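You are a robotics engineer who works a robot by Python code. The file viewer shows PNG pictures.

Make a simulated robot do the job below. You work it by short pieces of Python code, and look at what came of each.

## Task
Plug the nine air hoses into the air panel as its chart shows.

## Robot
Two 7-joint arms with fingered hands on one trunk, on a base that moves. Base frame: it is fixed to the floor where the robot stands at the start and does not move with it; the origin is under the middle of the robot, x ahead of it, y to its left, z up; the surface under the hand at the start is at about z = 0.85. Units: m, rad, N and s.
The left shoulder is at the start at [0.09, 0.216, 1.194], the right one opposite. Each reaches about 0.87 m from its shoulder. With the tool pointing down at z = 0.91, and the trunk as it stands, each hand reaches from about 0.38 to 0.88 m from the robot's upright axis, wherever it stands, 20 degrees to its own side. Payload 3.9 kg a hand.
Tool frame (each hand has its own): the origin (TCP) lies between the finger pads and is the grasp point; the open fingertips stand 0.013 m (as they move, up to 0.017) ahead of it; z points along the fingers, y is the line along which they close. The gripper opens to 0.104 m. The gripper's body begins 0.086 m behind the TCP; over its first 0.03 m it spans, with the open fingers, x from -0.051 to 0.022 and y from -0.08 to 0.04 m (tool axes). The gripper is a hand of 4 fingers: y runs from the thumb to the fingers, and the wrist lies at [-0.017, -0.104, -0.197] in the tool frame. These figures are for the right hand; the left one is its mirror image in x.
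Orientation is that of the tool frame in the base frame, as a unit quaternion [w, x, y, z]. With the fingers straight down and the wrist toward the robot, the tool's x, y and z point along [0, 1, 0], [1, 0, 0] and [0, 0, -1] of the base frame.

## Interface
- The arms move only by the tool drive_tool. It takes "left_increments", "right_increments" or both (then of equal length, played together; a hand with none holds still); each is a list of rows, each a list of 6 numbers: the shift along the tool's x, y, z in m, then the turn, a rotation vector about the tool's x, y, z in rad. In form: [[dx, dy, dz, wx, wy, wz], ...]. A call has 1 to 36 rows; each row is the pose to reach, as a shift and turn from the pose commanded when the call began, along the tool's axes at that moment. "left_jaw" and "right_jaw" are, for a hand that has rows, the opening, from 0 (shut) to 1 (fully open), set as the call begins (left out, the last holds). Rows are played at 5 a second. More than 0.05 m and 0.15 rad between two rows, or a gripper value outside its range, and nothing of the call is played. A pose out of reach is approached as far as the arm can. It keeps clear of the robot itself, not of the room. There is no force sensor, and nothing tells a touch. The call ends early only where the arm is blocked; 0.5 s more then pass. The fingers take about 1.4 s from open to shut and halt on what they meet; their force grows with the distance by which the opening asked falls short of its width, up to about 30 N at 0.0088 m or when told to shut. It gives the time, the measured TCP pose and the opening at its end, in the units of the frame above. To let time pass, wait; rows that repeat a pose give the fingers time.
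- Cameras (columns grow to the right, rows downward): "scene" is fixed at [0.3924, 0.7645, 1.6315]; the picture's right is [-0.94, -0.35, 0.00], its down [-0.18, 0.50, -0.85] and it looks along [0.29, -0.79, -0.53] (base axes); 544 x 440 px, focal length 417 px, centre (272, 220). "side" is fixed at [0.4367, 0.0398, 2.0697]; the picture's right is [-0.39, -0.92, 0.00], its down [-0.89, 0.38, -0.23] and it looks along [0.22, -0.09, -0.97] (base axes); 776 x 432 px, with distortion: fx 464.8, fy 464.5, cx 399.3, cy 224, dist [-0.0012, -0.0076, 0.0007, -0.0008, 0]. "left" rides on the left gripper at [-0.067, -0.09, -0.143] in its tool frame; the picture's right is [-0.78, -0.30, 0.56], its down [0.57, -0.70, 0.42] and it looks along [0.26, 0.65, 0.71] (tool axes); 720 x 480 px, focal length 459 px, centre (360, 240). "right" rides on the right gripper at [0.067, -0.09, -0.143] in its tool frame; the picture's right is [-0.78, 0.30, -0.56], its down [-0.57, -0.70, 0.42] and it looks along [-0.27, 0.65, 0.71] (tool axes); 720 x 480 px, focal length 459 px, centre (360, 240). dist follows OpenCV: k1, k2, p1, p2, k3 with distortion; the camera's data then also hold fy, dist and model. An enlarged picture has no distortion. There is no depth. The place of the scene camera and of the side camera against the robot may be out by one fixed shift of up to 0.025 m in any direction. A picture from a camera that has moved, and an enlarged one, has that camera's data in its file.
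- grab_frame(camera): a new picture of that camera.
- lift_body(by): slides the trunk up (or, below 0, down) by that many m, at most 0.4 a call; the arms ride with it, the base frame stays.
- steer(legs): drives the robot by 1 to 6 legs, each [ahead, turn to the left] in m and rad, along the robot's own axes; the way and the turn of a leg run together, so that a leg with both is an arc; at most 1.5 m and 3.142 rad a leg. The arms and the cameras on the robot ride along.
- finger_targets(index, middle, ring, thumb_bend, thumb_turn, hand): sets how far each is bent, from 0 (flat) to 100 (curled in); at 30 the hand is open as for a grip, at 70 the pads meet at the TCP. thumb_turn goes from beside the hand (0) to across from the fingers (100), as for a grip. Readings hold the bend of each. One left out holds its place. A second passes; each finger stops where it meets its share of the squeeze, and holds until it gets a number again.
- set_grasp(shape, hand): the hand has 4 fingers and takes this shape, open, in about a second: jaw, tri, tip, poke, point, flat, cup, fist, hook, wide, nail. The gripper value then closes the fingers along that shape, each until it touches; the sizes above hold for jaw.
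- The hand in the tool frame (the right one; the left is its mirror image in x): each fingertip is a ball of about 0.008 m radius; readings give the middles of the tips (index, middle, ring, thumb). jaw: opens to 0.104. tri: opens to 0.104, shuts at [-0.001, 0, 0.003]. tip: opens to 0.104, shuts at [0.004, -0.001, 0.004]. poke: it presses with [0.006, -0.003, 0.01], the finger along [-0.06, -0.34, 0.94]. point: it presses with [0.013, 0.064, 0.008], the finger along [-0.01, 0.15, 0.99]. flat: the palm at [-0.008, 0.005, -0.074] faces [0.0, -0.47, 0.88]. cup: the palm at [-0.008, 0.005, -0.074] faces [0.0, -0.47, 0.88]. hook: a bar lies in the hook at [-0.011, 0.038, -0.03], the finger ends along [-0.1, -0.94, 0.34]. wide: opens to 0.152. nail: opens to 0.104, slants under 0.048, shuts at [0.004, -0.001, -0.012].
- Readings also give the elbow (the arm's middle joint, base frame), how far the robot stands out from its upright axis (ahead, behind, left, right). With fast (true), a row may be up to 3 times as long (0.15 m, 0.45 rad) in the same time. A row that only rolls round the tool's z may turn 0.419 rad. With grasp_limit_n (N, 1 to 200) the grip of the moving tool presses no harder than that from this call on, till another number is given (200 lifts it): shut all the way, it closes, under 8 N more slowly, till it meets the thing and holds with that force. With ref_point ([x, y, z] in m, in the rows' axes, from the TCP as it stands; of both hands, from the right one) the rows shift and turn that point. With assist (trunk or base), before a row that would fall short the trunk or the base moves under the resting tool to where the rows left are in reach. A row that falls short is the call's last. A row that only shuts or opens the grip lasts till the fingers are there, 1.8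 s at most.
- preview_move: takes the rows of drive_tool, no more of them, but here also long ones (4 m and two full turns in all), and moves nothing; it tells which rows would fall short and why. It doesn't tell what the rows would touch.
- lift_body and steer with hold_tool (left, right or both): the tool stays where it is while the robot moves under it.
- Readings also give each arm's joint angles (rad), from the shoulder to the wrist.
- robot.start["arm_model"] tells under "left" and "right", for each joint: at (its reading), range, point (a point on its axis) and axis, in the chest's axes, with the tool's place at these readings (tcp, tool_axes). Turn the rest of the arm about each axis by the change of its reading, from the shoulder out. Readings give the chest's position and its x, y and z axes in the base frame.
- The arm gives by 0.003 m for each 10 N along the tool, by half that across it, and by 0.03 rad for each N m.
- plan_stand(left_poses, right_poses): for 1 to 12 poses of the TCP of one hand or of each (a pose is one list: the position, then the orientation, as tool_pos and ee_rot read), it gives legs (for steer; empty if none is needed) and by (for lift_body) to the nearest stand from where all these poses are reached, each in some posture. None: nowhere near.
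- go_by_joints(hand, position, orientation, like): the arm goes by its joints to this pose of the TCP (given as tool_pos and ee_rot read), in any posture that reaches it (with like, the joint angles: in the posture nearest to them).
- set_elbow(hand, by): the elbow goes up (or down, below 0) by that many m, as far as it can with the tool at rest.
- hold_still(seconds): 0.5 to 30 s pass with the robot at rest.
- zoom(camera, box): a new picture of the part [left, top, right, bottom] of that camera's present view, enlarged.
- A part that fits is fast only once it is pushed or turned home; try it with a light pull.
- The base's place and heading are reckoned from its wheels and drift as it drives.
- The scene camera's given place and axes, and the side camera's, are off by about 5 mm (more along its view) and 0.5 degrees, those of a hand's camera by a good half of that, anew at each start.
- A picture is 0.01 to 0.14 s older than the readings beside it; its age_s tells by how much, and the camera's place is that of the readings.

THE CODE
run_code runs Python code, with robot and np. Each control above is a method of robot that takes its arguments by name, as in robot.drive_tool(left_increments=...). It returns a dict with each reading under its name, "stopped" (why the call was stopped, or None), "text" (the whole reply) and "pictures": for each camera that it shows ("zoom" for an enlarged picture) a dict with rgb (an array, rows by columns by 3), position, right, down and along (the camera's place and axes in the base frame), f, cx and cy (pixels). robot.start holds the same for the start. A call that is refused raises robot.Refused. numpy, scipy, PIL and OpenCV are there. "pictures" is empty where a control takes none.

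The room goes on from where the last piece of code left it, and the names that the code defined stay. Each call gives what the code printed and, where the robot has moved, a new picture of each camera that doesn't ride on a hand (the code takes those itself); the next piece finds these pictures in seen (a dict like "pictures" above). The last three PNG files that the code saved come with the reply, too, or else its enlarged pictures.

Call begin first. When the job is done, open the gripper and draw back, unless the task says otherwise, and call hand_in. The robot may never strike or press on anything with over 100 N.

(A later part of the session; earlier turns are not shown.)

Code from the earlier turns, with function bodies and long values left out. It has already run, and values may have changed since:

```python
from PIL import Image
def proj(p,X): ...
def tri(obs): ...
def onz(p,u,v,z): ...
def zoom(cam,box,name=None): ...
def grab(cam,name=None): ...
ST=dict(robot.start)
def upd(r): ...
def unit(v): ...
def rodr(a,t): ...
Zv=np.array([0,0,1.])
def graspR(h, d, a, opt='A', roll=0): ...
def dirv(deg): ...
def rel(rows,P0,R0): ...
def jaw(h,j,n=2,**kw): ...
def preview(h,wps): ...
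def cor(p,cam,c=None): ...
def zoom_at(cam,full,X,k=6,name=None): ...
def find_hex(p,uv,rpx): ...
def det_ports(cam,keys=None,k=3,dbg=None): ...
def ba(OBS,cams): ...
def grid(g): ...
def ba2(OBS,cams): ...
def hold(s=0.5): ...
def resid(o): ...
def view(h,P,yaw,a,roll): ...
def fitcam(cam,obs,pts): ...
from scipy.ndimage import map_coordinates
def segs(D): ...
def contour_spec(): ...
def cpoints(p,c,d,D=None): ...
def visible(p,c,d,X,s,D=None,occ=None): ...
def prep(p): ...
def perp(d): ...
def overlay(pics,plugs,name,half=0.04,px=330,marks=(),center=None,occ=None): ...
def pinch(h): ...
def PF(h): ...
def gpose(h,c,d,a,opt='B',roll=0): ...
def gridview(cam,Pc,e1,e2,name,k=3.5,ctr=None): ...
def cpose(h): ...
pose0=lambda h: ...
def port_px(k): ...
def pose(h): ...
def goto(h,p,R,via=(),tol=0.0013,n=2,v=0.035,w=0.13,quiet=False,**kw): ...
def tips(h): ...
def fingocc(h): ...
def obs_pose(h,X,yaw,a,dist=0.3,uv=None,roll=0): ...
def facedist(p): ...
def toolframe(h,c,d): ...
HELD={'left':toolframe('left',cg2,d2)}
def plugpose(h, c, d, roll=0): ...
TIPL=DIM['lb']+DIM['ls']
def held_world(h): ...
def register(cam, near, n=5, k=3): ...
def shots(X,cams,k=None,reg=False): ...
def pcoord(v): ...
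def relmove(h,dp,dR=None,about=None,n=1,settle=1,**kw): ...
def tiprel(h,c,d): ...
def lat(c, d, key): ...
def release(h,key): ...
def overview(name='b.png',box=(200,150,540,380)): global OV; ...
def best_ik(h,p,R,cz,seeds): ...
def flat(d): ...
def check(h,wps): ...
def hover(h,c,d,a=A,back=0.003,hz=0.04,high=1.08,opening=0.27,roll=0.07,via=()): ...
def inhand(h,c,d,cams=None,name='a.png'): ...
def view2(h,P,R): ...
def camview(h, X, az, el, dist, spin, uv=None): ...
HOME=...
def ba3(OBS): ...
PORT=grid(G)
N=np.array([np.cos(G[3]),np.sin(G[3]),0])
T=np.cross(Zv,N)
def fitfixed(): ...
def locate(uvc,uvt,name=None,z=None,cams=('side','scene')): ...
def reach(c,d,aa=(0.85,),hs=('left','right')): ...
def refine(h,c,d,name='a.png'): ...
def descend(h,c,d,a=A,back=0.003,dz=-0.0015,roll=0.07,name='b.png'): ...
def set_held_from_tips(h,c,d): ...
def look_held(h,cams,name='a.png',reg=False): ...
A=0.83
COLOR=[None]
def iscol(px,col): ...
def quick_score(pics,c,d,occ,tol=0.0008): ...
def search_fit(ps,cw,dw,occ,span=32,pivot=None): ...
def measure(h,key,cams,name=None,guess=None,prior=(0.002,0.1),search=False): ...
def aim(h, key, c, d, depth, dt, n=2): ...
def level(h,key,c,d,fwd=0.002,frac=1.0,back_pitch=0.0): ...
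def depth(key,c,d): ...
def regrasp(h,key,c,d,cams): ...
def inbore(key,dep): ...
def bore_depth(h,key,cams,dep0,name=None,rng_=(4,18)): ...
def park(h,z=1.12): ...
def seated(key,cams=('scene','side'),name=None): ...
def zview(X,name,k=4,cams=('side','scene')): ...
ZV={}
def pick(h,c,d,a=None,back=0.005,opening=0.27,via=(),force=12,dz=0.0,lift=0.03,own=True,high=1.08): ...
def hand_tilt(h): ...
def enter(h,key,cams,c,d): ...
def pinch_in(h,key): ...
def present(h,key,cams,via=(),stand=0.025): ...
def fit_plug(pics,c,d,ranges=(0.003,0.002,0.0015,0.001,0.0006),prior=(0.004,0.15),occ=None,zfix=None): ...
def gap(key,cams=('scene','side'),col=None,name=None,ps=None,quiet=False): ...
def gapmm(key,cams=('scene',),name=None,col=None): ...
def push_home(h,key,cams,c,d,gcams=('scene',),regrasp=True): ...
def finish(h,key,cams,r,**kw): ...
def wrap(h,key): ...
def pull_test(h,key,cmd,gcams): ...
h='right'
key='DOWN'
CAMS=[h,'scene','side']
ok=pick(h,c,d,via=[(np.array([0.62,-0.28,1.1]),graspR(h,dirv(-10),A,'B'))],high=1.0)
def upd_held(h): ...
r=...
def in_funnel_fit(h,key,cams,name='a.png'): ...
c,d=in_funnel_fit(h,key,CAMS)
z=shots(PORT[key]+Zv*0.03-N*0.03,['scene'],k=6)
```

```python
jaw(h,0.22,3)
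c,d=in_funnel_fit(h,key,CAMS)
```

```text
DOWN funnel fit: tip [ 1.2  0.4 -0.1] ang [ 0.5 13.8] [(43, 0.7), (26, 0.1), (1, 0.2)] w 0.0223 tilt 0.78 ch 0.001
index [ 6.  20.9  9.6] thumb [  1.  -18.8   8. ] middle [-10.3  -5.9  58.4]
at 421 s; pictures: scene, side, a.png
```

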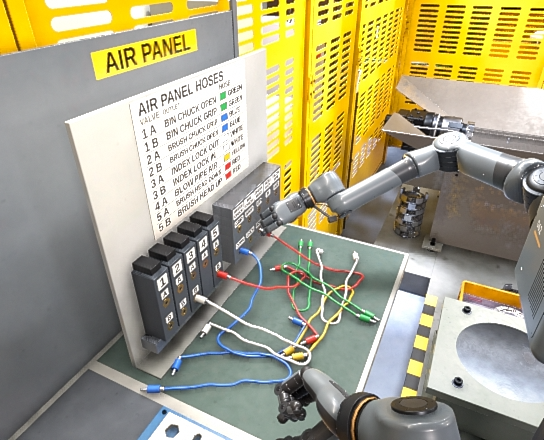

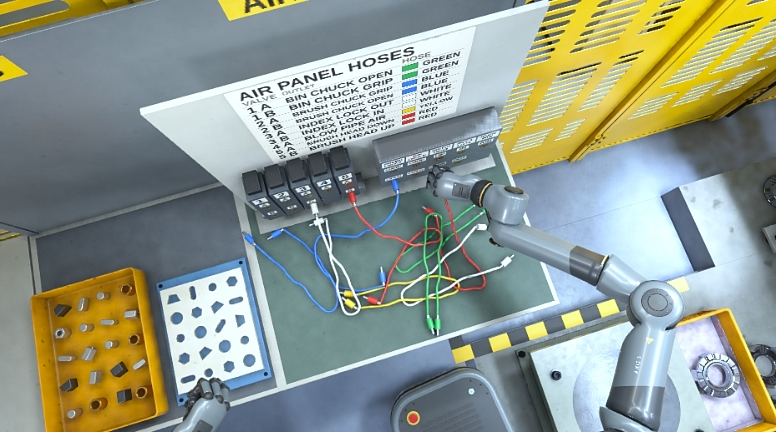

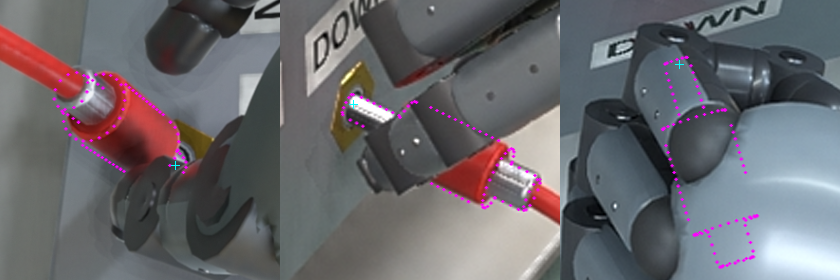

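```python
def retake_hanging(h,key,cams,c,d):
    upv=unit(Zv-d*d[2])
    goto(h,*gpose(h,c-d*0.006-upv*0.0015,d,0.75),v=0.004,w=0.05,quiet=True); tiprel(h,c,d)
    jaw(h,0.0,5,grasp_limit_n=12)
    c,d=measure(h,key,cams,'a.png',guess=(c,d)); tiprel(h,c,d); HELD[h]=toolframe(h,c,d); return c,d
c,d=retake_hanging(h,key,CAMS,c,d)
relmove(h,N*0.001,np.cross(d,N),about=c+d*TIPL,n=4)
c,d=in_funnel_fit(h,key,CAMS,'b.png')
```

```text
index [-5.4 19.5 -0.4] thumb [ -6.9 -19.6  -3.2] middle [-29.7  -9.2  43.7]
DOWN tip [1.  0.8 0. ] ang [-0.1 10.8] dev [-0.5  0.7  1.5] [(25, 0.3), (26, 0.2), (19, 0.2)] w 0.0112 
index [-6.3 11.4 -4.4] thumb [ -5.2 -15.   -2.7] middle [-38.6 -10.7  47.8]
DOWN funnel fit: tip [1.8 1.3 0.6] ang [0.  0.5] [(27, 0.8), (25, 0.0), (12, 0.2)] w 0.0113 tilt 0.80 ch 0.0012
index [-4.4 10.6 -4.7] thumb [ -3.3 -15.9  -3.1] middle [-36.8 -12.3  47. ]
at 426 s; pictures: scene, side, a.png, b.png
```

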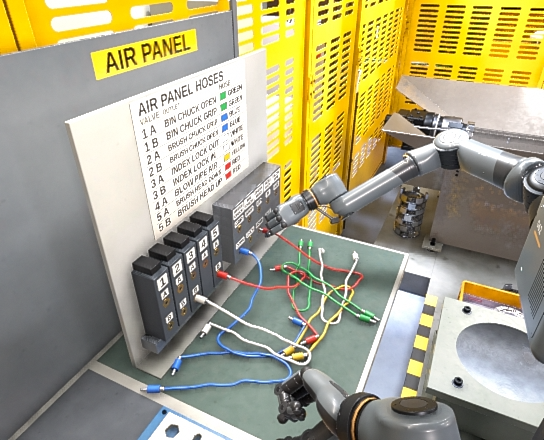

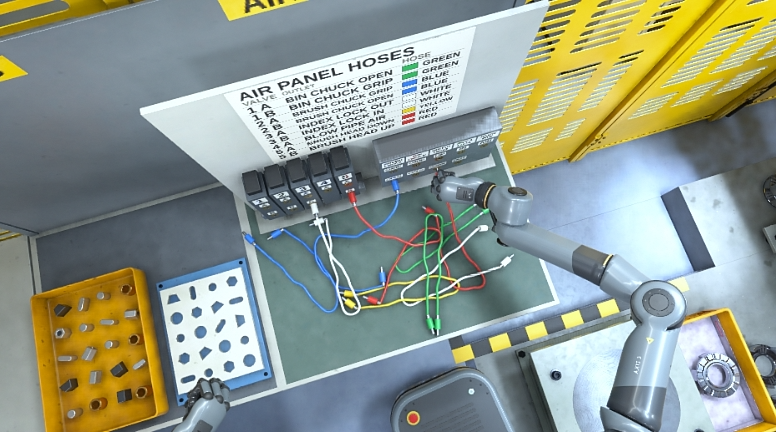

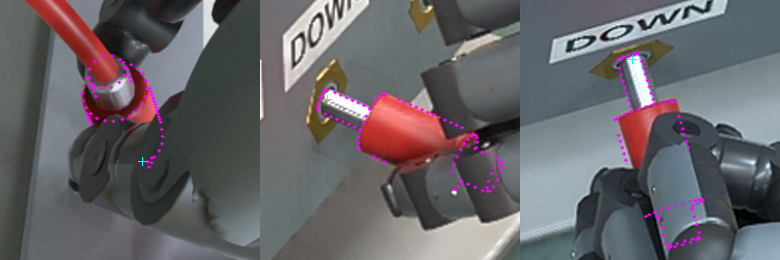

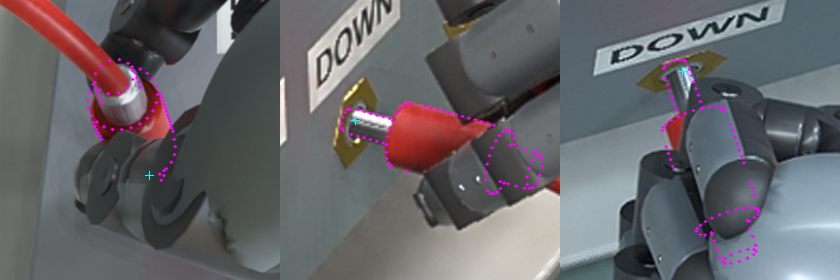

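```python
def wiggle_in(h,fwd,r=0.0008,n=6,dp=np.zeros(3)):
    p,R=pose(h); rows=[(p+dp*min(1,(i+1)/2)+N*fwd*(i+1)/n+r*(T*np.sin(2*np.pi*(i+1)/n)+Zv*np.sin(4*np.pi*(i+1)/n)),R) for i in range(n)]
    upd(robot.drive_tool(**{h+'_increments':rel(rows+rows[-1:],p,R)}))
HELD[h]=toolframe(h,c,d)
e=c-PORT[key]; e-=N*(e@N)
wiggle_in(h,0.005,dp=-e*0.8)
c,d=measure(h,key,CAMS,'a.png'); tiprel(h,c,d); print(gapmm(key),ST['chest position'])
```

```text
DOWN tip [ 5.8  0.5 -0.4] ang [-1.2  0.6] dev [ 1.2 -1.1  0.3] [(24, 0.9), (29, 0.2), (8, 0.1)] w 0.0113 
index [-5.8 11.5 -5. ] thumb [ -4.9 -14.5  -3.9] middle [-37.6 -12.   46.7]
7.8 [0.0007, -0.0012, 1.1801]
at 428 s; pictures: scene, side, a.png
```

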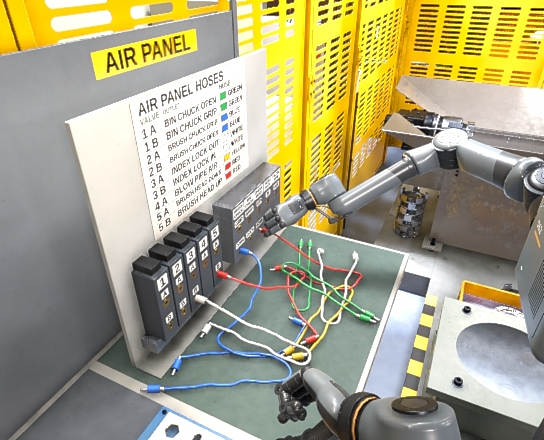

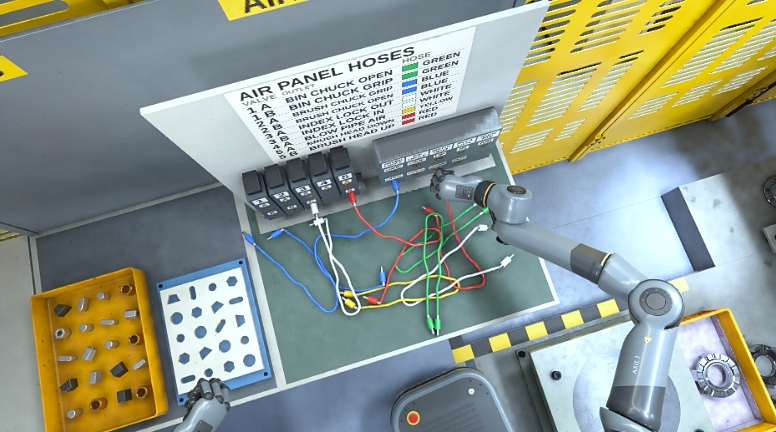

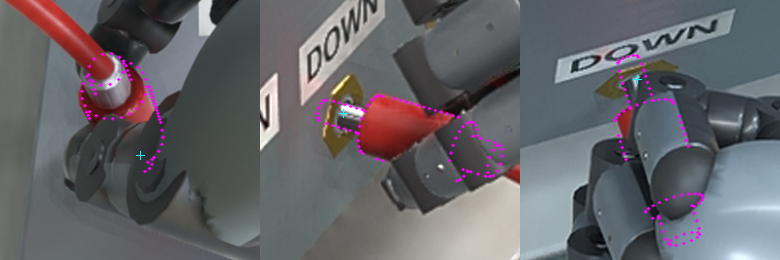

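```python
ok=finish(h,key,CAMS,(c,d))
```

```text
let go: gap 7.8 (fit 8.7)
index [-5.9 20.1  1. ] thumb [ -6.  -18.7  -1.4] middle [-35.6  -8.9  40.3]
cmd 17 pinch 9.2 gap 4.6 ch -0.0029 | cmd 19 pinch 9.8 gap 4.0 ch -0.0045 | cmd 21 pinch 12.5 gap -0.1 ch -0.0030 | cmd 23 pinch 12.9 gap -0.8 ch -0.0035
under pull: gap -0.8 pinch -19.0 0.0008 0.0118
home True
DOWN final gap [-0.8, -1.0]
at 447 s; pictures: scene, side, b.png, a.png, c.png
```

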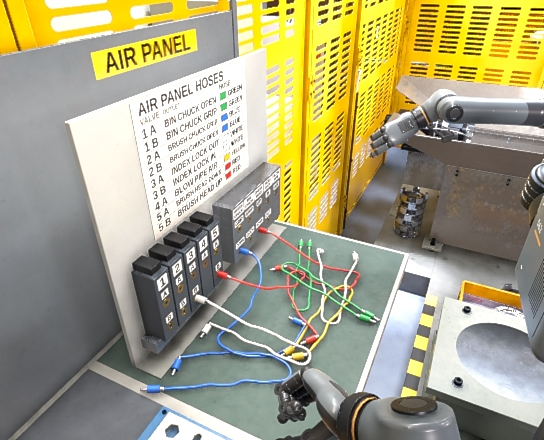

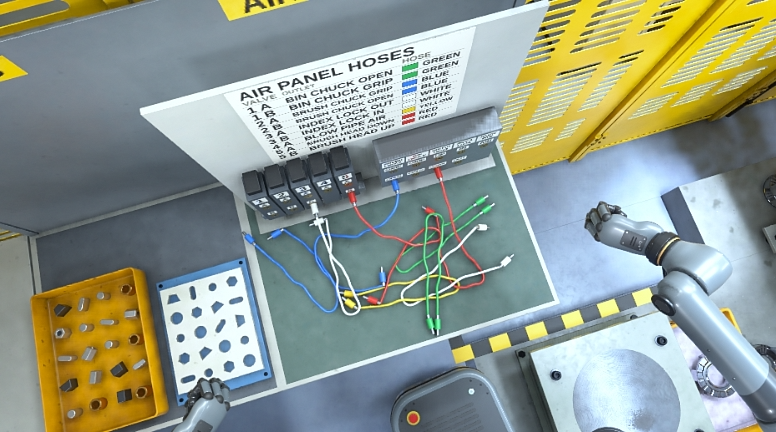

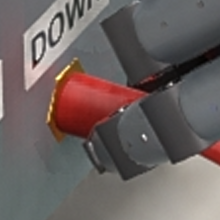

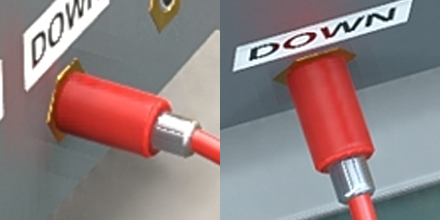

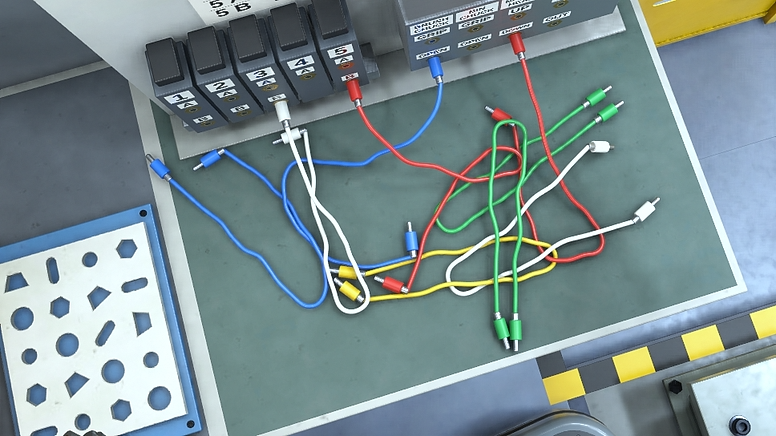

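```python
zview(np.array([0.62,-0.19,0.86]),'a.png',4)
```

```text
at 447 s; pictures: a.png
```

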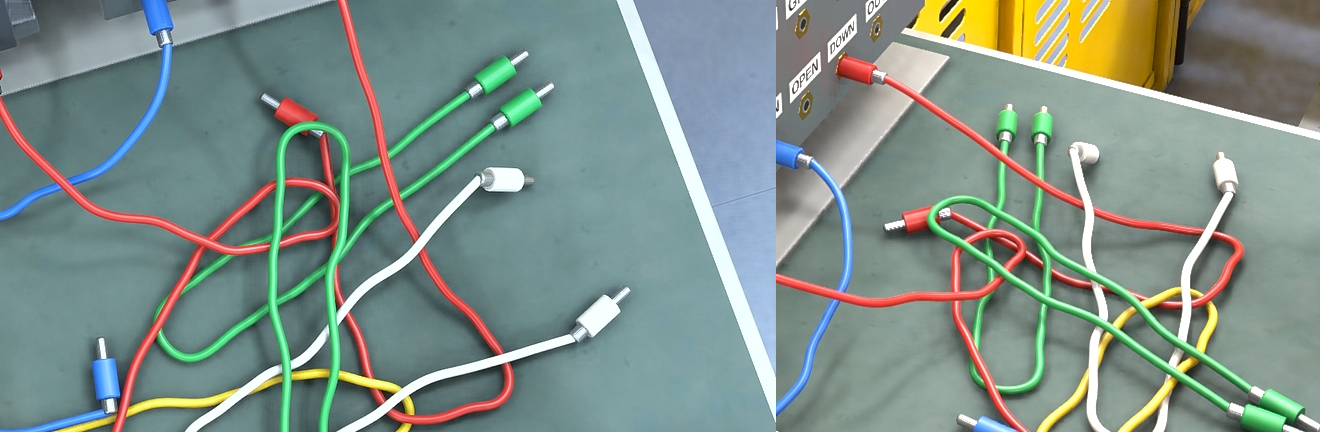

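```python
def hosept(uv,col,zs=(0.85,0.96),P=None):
    P=P or ZV['side']; X=onz(P,*uv,0.87); sc=shots(X,['scene'],k=4)[0]; img=prep(sc); zz=np.arange(*zs,0.0005)
    Xs=np.array([onz(P,*uv,z) for z in zz]); q=proj(sc,Xs)-0.5
    px=np.stack([map_coordinates(img[...,ch],[q[:,1],q[:,0]],order=1,mode='nearest') for ch in range(3)],-1); m=iscol(px,col)
    runs=[]; i=0
    while i<len(m):
        if m[i]:
            j=i
            while j<len(m) and m[j]: j+=1
            runs.append((np.round(Xs[(i+j-1)//2],4),round((j-i)*0.5,1))); i=j
        else: i+=1
    return runs
for uv in[(281,150),(279,165),(279,210),(313,127)]: print(uv,hosept(uv,'green',(0.85,0.9)))
Image.new('RGB',(8,8)).save('a.png')
```

```text
(281, 150) [(array([ 0.6893, -0.1405,  0.8715]), 10.5), (array([ 0.684 , -0.1366,  0.8975]), 5.0)]
(279, 165) [(array([ 0.68  , -0.1348,  0.873 ]), 11.0)]
(279, 210) [(array([ 0.6518, -0.1223,  0.8725]), 10.5)]
(313, 127) [(array([ 0.6998, -0.1704,  0.8505]), 2.0), (array([ 0.6951, -0.1666,  0.873 ]), 12.5)]
at 447 s; pictures: a.png
```

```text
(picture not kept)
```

```python
def grab_hose(h,X,yaw,a=0.15,via=(),opening=0.2,dz=-0.003,high=1.05,force=8):
    p,R=gpose(h,np.array(X)+Zv*dz,dirv(yaw),a); wps=list(via)+[(np.r_[p[:2],high],R),(p+Zv*0.03,R)]
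    if not check(h,wps+[(p,R)]): return False
    jaw(h,opening,1,grasp_limit_n=force); goto(h,*wps[-1],via=wps[:-1],quiet=True); goto(h,p,R,v=0.008,quiet=True,n=1)
    tp=tips(h); overlay(shots(np.array(X),[h,'scene']),[],'a.png',center=np.array(X),px=280,marks=[tp[0],tp[3]],half=0.05)
    jaw(h,0.0,4,grasp_limit_n=force); print(ST[h+'_gripper_width'],ST[h+'_fingertips']); return True
h='left'
ok=grab_hose(h,[0.684,-0.137,0.872],-26,via=[(np.array([0.6,0.15,1.12]),graspR(h,dirv(-10),0.5,'B'))])
if ok:
    relmove(h,np.array([-0.015,0.005,0.06]),n=5)
    X=tips(h)[0]; overlay(shots(X,[h,'scene'],k=3),[],'b.png',center=X-Zv*0.02,px=330,half=0.1)
```

```text
PREVIEW left hand would fall short: row 2, 3, 4 (row 2: the arm is stretched; short by 0.028 m and 0.035 rad; no clear posture reaches the last pose from here; it does with the base 0.1 m ahead and 0.0 to the left; it does with the tool turned by [-0.087, -0.506, 0.052] rad about the base axes; with assist the robot looks for a place from which the rows ar
at 447 s; pictures: scene, side
```

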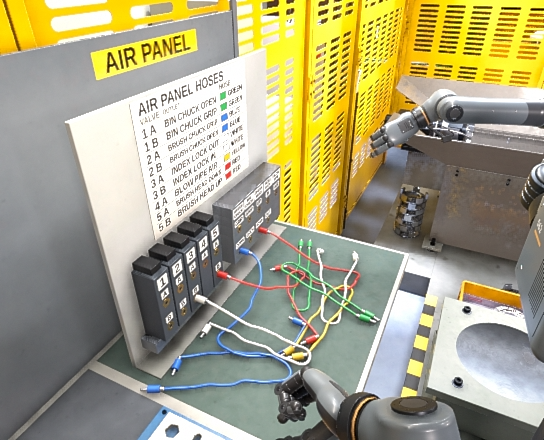

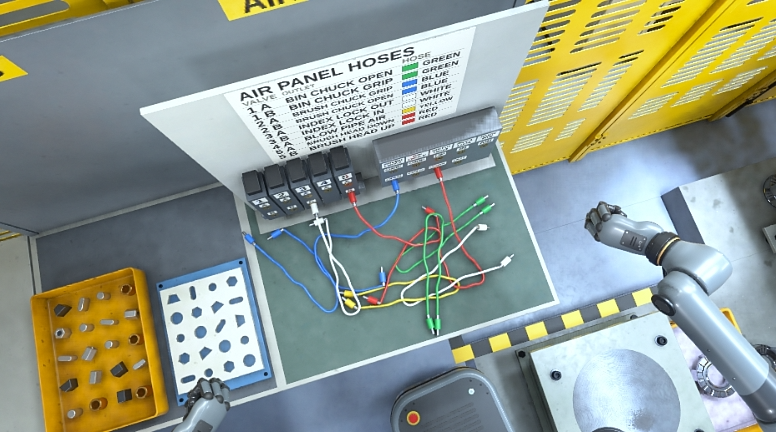

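```python
ok=grab_hose(h,[0.684,-0.137,0.872],-26,a=0.6,via=[(np.array([0.6,0.15,1.12]),graspR(h,dirv(-10),0.6,'B'))])
if ok:
    relmove(h,np.array([-0.015,0.005,0.06]),n=5)
    X=tips(h)[0]; overlay(shots(X,[h,'scene'],k=3),[],'b.png',center=X-Zv*0.02,px=330,half=0.1)
```

```text
0.0001 [[-0.0069, 0.0027, 0.0046], [0.0104, -0.0022, -0.0518], [0.0301, -0.0081, -0.06], [0.0005, -0.01, 0.0046]]
at 460 s; pictures: scene, side, a.png, b.png
```

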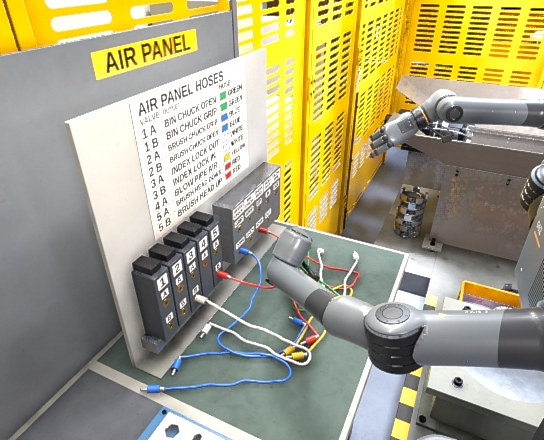

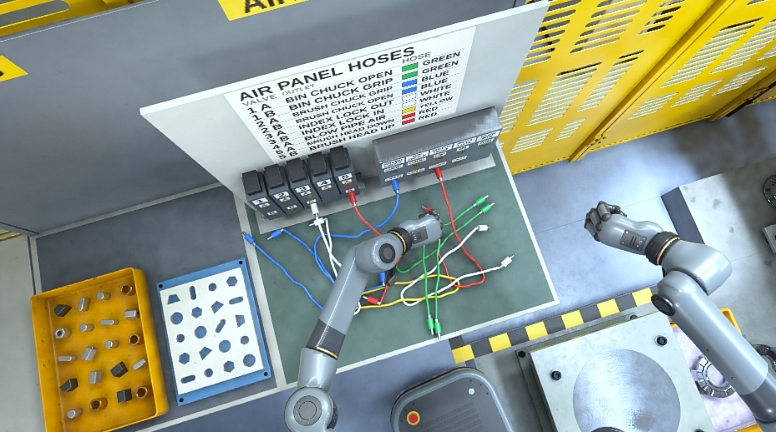

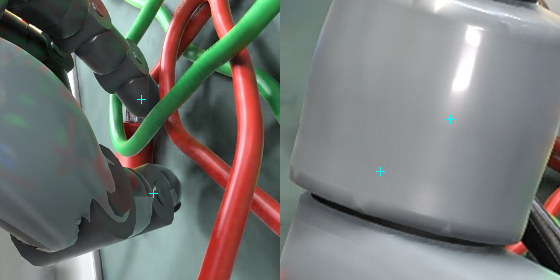

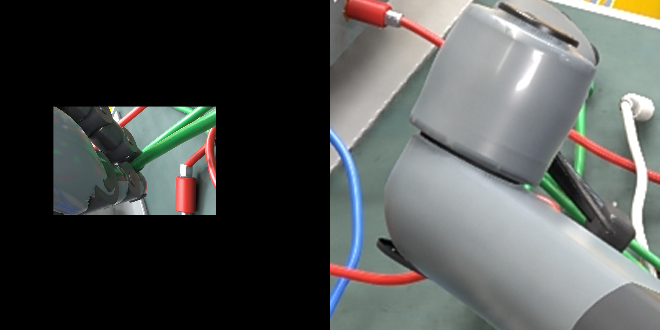

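```python
R=pose(h)[1]
wps=[(np.array([0.64,-0.11,1.03]),R),(np.array([0.59,-0.07,1.13]),R),(np.array([0.56,-0.02,1.25]),graspR(h,dirv(-30),0.6,'B')@PF(h).T)]
if check(h,wps): goto(h,*wps[-1],via=wps[:-1],v=0.02,n=0)
hold(1.5); zoom('scene',[230,150,460,400],'a.png');
```

```text
left at [ 0.56   -0.0242  1.2495] err 4.3mm 0.003rad q [1.693, 1.114, -1.253, 1.532, -0.705, 0.922, 1.778]
at 466 s; pictures: scene, side, a.png
```

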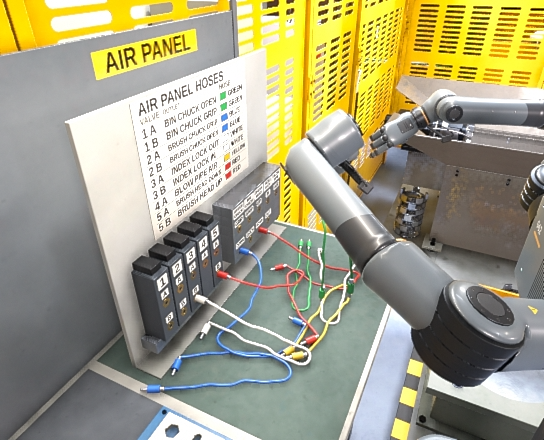

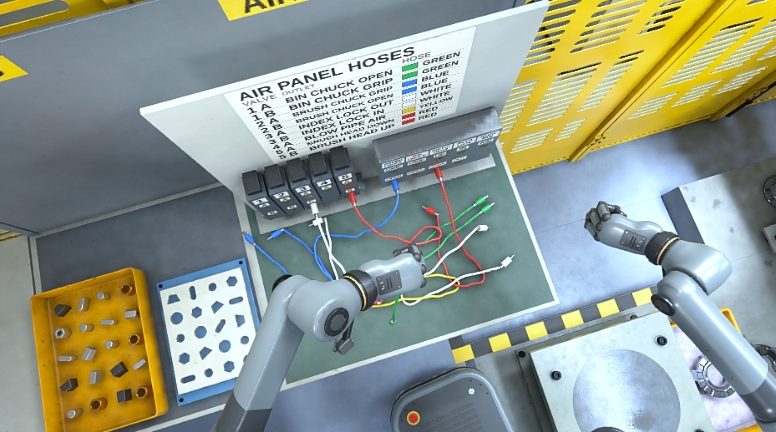

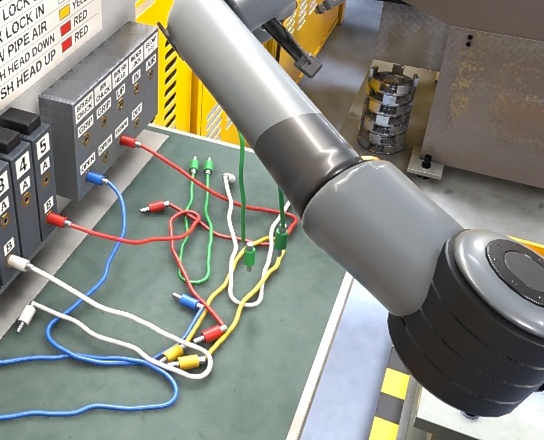

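```python
R2=graspR(h,dirv(-45),0.45,'B')@PF(h).T
wps=[(np.array([0.56,0.24,1.22]),R2)]
print(preview(h,wps+[(np.array([0.54,0.2,1.12]),R2),(np.array([0.52,0.08,1.02]),R2),(np.array([0.50,0.0,0.88]),R2)])[:300])
goto(h,*wps[-1],v=0.015,n=0); hold(2)
p=cor(grab('scene'),'scene'); s=cor(grab('side'),'side'); grab('left','a.png'); zoom('scene',[200,250,440,440],'b.png');
```

```text
every row is in reach
left fingertips at the last pose, as now bent (base frame): [[0.493, 0.003, 0.874], [0.494, 0.02, 0.936], [0.508, 0.016, 0.949], [0.506, 0.011, 0.875]]
left at [0.5613 0.242  1.2226] err 3.5mm 0.005rad q [1.47, 1.356, -1.189, 1.168, -0.527, 1.681, 1.208]
at 480 s; pictures: scene, side, a.png, b.png
```

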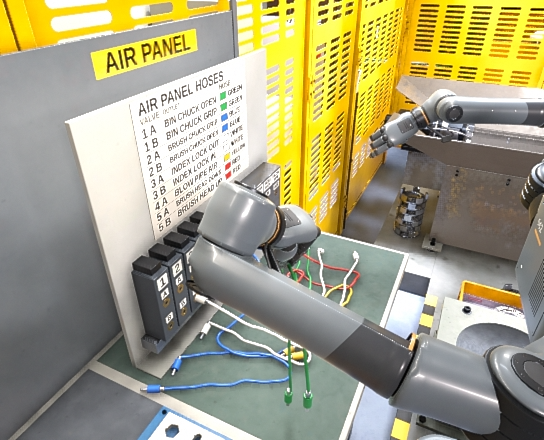

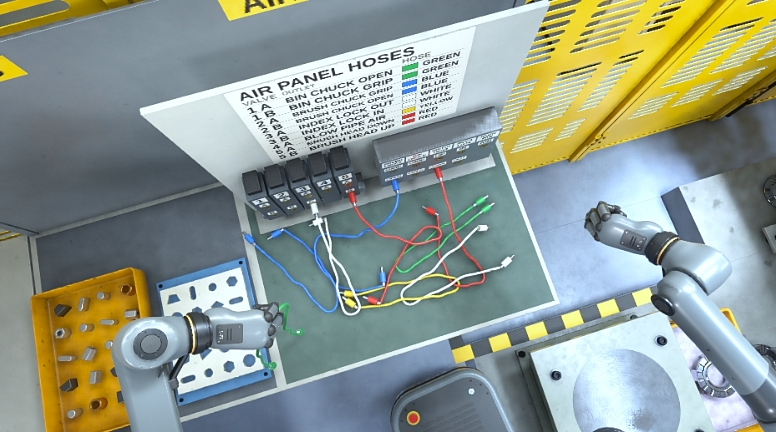

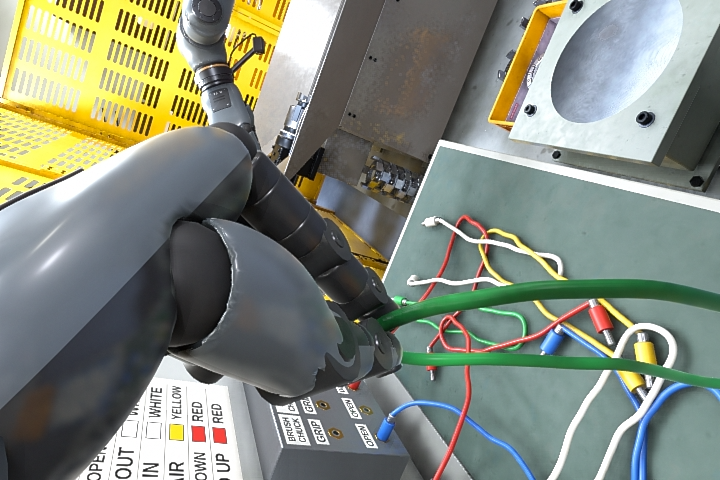

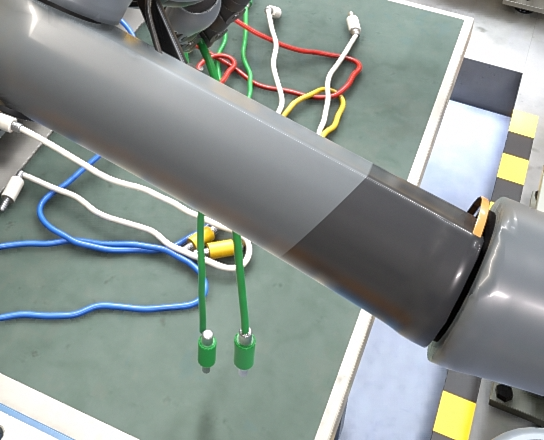

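```python
print(tri([(p,288,398),(s,300,332)]),tri([(p,308,401),(s,272,366)]))
Image.new('RGB',(8,8)).save('a.png')
```

```text
(array([0.5445, 0.2699, 0.9002]), [0.1, 0.1]) (array([0.4903, 0.3331, 1.0045]), [0.2, 0.2])
at 480 s; pictures: a.png
```

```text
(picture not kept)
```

```python
wps=[(np.array(x),R2) for x in([0.535,0.25,1.21],[0.533,0.225,1.175],[0.525,0.16,1.125],[0.512,0.08,1.055],[0.495,0.015,0.97],[0.485,-0.015,0.91])]
if check(h,wps): goto(h,*wps[-1],via=wps[:-1],v=0.015,n=0)
overview('a.png',(230,200,480,400))
```

```text
left at [ 0.4826 -0.0143  0.9103] err 2.5mm 0.005rad q [1.141, 1.023, -1.436, 1.709, -0.785, 0.723, 1.264]
at 491 s; pictures: scene, side, a.png
```

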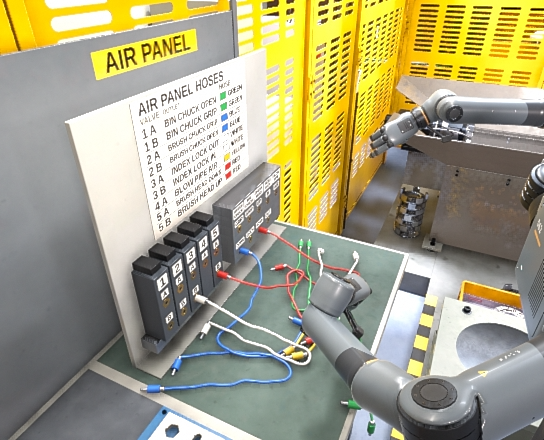

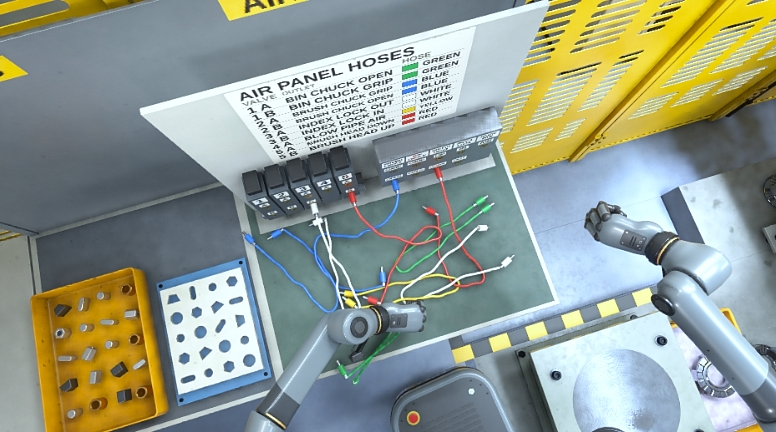

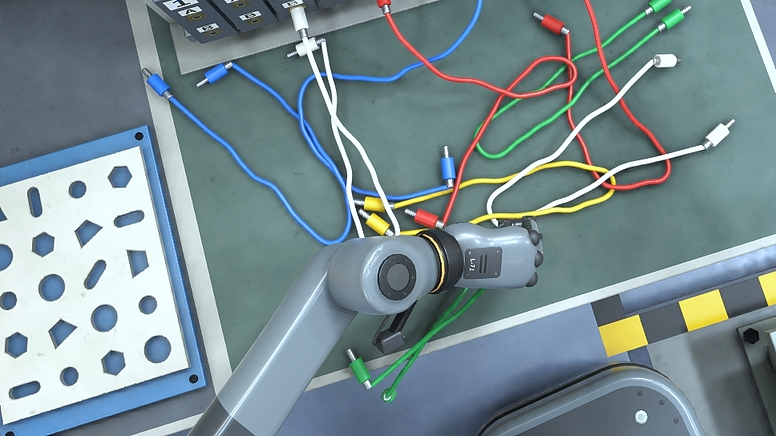

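```python
R3=graspR(h,dirv(-88),0.45,'B')@PF(h).T
wps=[(np.array([0.5,0.0,1.08]),R2),(np.array([0.5,0.03,1.08]),R3),(np.array([0.49,0.01,0.97]),R3)]
if check(h,wps+[(np.array([0.485,-0.01,0.89]),R3)]): goto(h,*wps[-1],via=wps[:-1],v=0.015,w=0.08,n=0)
overview('a.png',(230,200,480,400))
```

```text
left at [0.491  0.0086 0.9681] err 2.5mm 0.005rad q [1.304, 0.782, -1.395, 1.251, -0.698, 1.548, 0.752]
at 498 s; pictures: scene, side, a.png
```

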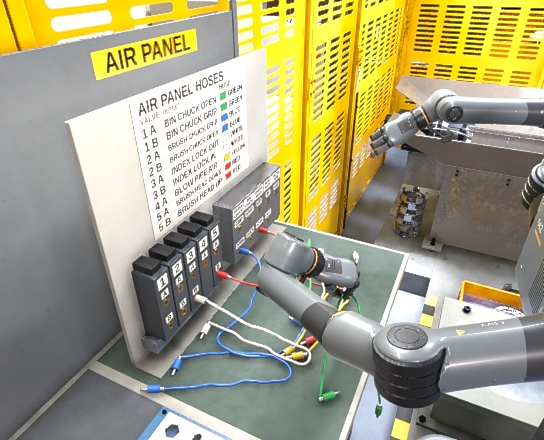

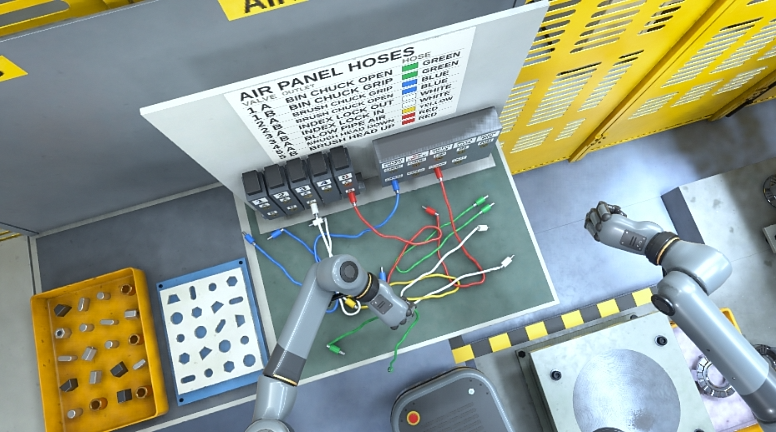

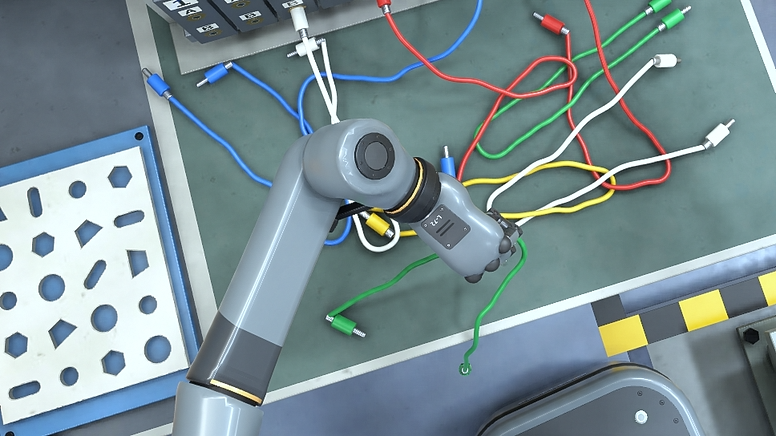

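```python
wps=[(np.array([0.48,0.06,1.1]),R3),(np.array([0.50,0.12,1.24]),R3),(np.array([0.56,0.2,1.24]),R3)]
if check(h,wps): goto(h,*wps[-1],via=wps[:-1],v=0.015,w=0.08,n=0)
hold(2); p=cor(grab('scene'),'scene'); s=cor(grab('side'),'side'); overview('a.png',(200,200,450,400))
```

```text
PREVIEW left hand would fall short: row 3 (row 3: joint 6 at its end (1 is at the shoulder); short by 0.07 m and 0.0 rad; the last pose is in reach with the trunk moved by 0.1 m; with assist the robot looks for a place from which the rows are in reach)
left fingertips at the last pose, as now bent (base frame): [[0.552, 0.206, 1.234], [0.564, 0.218, 1.296]
at 500 s; pictures: scene, side, a.png
```

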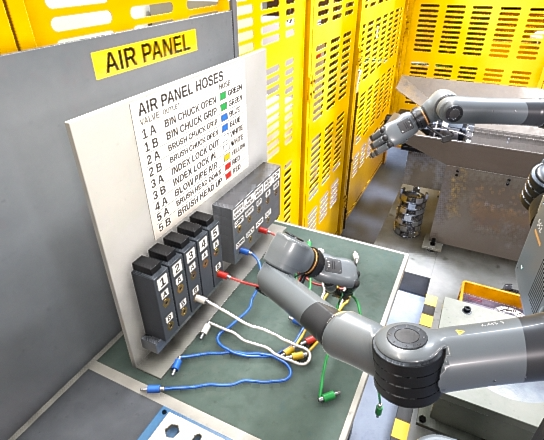

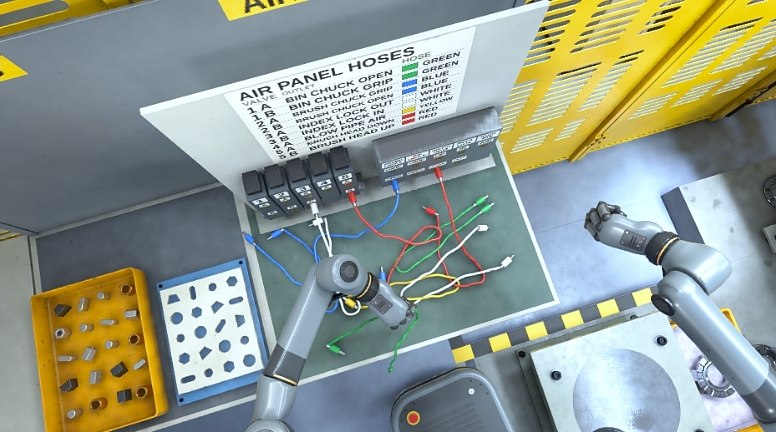

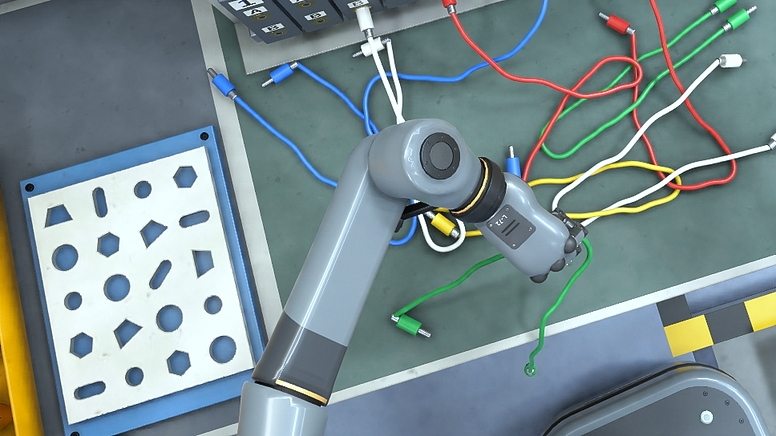

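```python
R4=graspR(h,dirv(-80),0.7,'B')@PF(h).T
wps=[(np.array([0.48,0.06,1.1]),R3),(np.array([0.50,0.10,1.23]),R4),(np.array([0.55,0.17,1.23]),R4)]
if check(h,wps): goto(h,*wps[-1],via=wps[:-1],v=0.015,w=0.08,n=0)
hold(2); p=cor(grab('scene'),'scene'); s=cor(grab('side'),'side'); overview('a.png',(200,200,450,400))
```

```text
left at [0.547  0.1718 1.2299] err 3.5mm 0.005rad q [1.513, 1.066, -1.208, 0.953, -0.401, 2.0, 0.77]
at 510 s; pictures: scene, side, a.png
```

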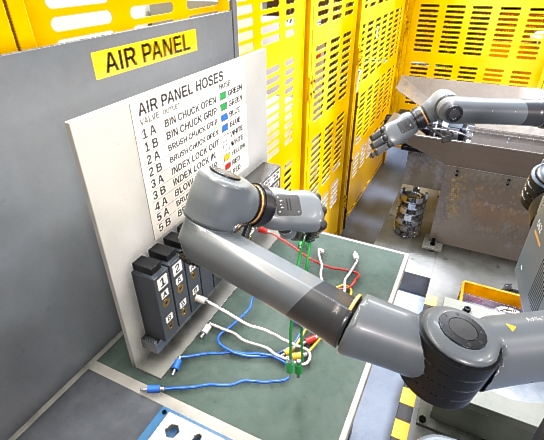

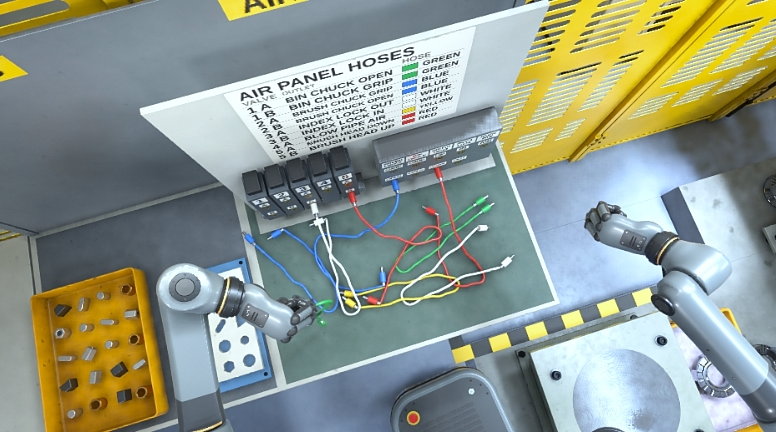

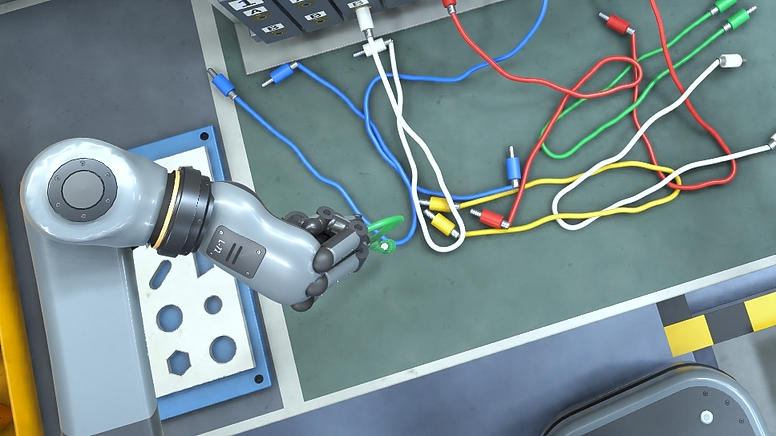

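```python
R5=graspR(h,dirv(-95),0.5,'B')@PF(h).T
wps=[(np.array([0.53,0.15,1.17]),R4),(np.array([0.525,0.08,1.1]),graspR(h,dirv(-90),0.6,'B')@PF(h).T),(np.array([0.52,0.02,1.02]),R5)]
if check(h,wps+[(np.array([0.51,-0.03,0.9]),R5)]): goto(h,*wps[-1],via=wps[:-1],v=0.015,w=0.08,n=0)
overview('a.png',(230,200,480,400))
```

```text
left at [0.5219 0.0207 1.0194] err 2.2mm 0.007rad q [1.419, 0.717, -1.421, 1.044, -0.621, 1.758, 0.609]
at 519 s; pictures: scene, side, a.png
```

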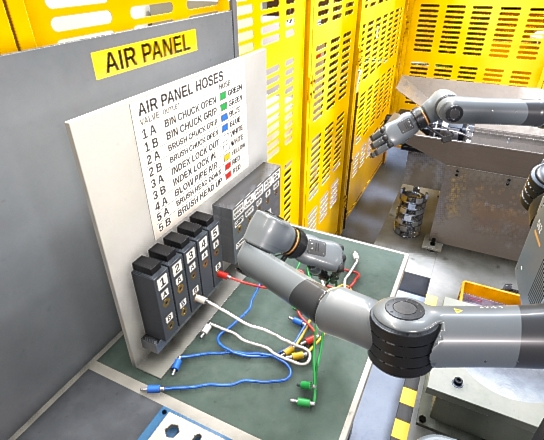

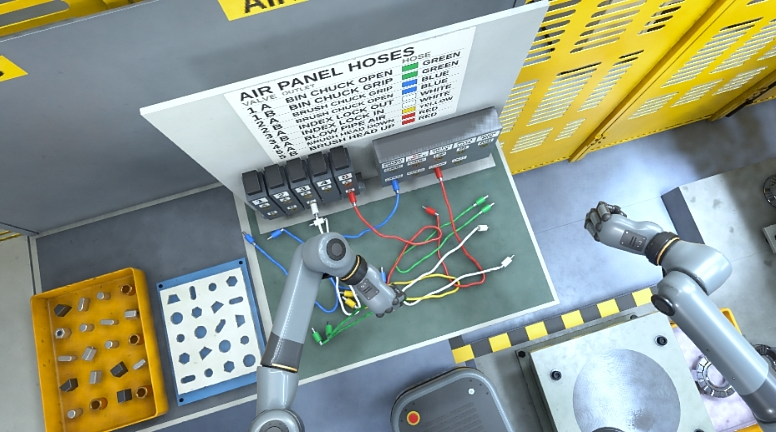

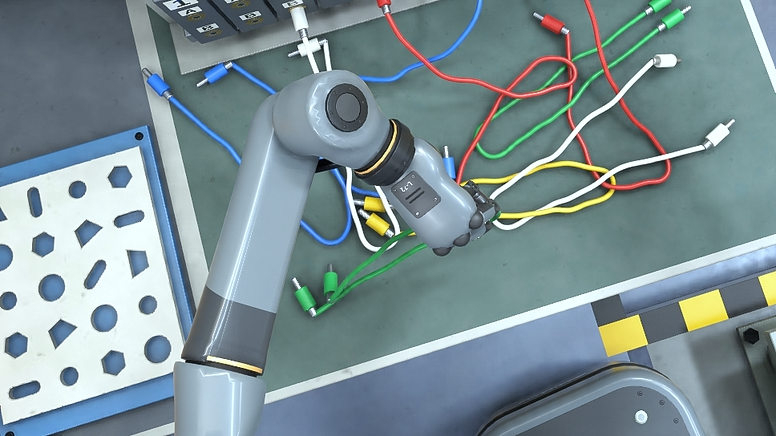

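```python
wps=[(np.array([0.495,-0.012,0.95]),R5),(np.array([0.475,-0.03,0.872]),R5)]
if check(h,wps): goto(h,*wps[-1],via=wps[:-1],v=0.012,w=0.08,n=0)
jaw(h,0.3,4); relmove(h,np.array([0,0.01,0.05]),n=4); relmove(h,np.array([0.03,0.05,0.1]),n=4)
goto(h,*HOME[h],via=[(np.array([0.56,0.22,1.1]),graspR(h,dirv(-30),0.7,'B'))],n=0)
overview('a.png'); zview(np.array([0.52,0.2,0.86]),'b.png',5)
```

```text
left at [ 0.4735 -0.0328  0.8744] err 3.9mm 0.002rad q [1.229, 0.579, -1.494, 1.086, -0.73, 1.503, 0.546]
left at [0.4985 0.4496 1.0991] err 1.8mm 0.004rad q [1.0, 2.327, -1.417, 2.04, -0.072, 0.529, 0.707]
at 530 s; pictures: scene, side, a.png, b.png
```

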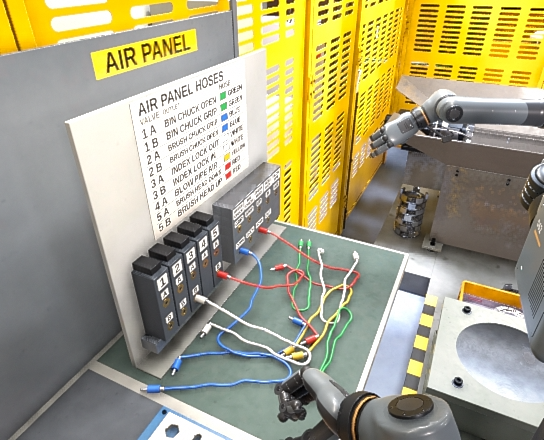

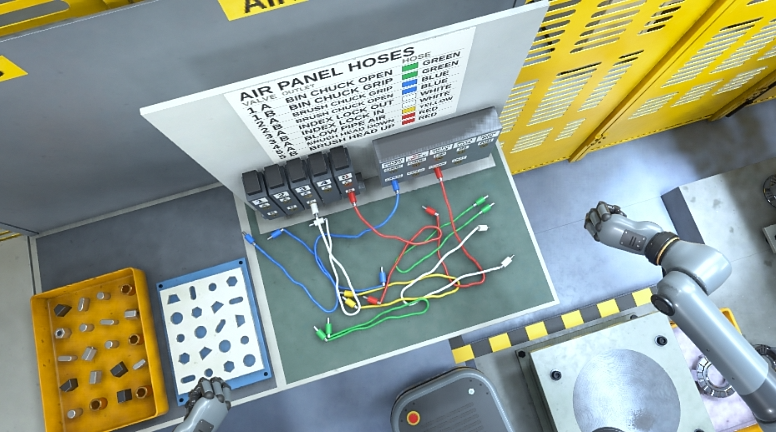

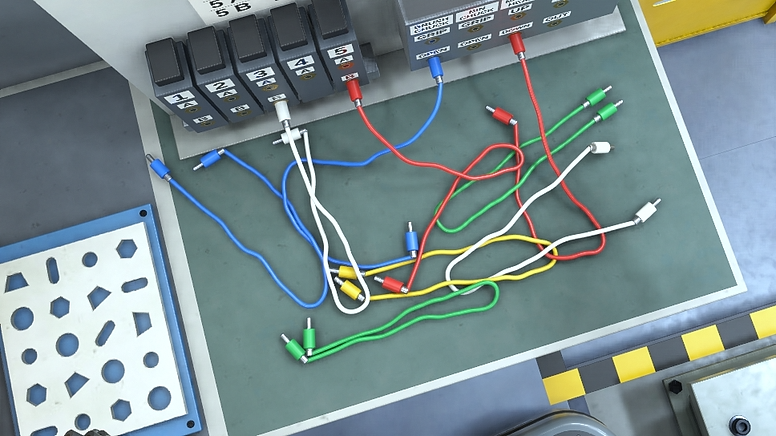

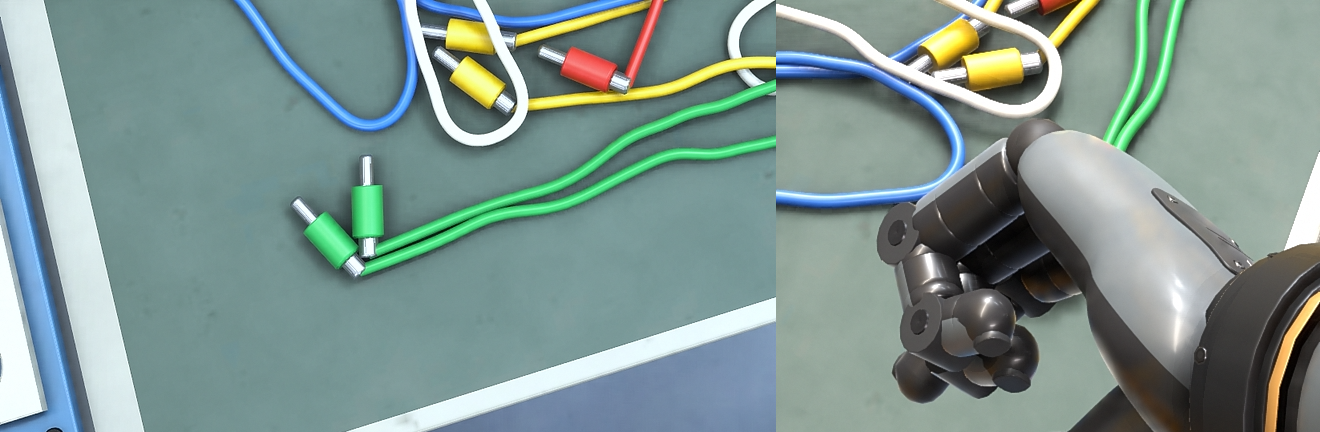

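```python
HOME['left']=(np.array([0.56,0.58,1.08]),graspR('left',dirv(35),0.8,'B'))
if check('left',[HOME['left']]): goto('left',*HOME['left'],n=0)
COLOR[0]='red'; h='right'; key='5A'; CAMS=[h,'scene','side']
c,d=locate((501,116),(486,107),'c.png'); c[2]=min(c[2],0.8595)
ok=pick(h,c,d,back=0.007,via=[(np.array([0.62,-0.28,1.1]),graspR(h,dirv(5),A,'B'))],high=1.0); print(ok,ST[h+'_joint angles'])
```

```text
left at [0.5621 0.5804 1.0823] err 3.2mm 0.006rad q [0.867, 2.056, -1.333, 1.58, -0.098, 0.51, 0.831]
plug [ 0.7096 -0.1639  0.8597] yaw 34 pitch -3 [(47, 0.1), (34, 0.1)]
own cam: shift [ 0.3 -0.2 -0.7] dyaw 0.2 [(42, 0.0)]
index [-6.9 19.6  7.7] thumb [ -6.8 -16.7   7.9] middle [-33.5  -6.2  51.4]
right at [ 0.7067 -0.1677  0.8667] err 3.1mm 0.005rad q [0.949, 0.808, -0.878, 0.956, 2.403, -1.07, -2.363]
index [-5.7 13.8 -0.8] thumb [ -2.4 -12.9   2.6] middle [-40.4  -8.8  49.6]
held: shift [-0.1  1.6 -1.9] turn 5.0 [(31, 0.4), (27, 0.1), (36, 0.1)] 0.0024
index [-5.6 12.4  0.6] thumb [ -6.1 -13.9   1.8] middle [-47.3  -6.2  47.5]
True [0.958, 0.853, -0.864, 1.028, 2.396, -1.061, -2.302]
at 545 s; pictures: scene, side, c.png, a.png, b.png
```

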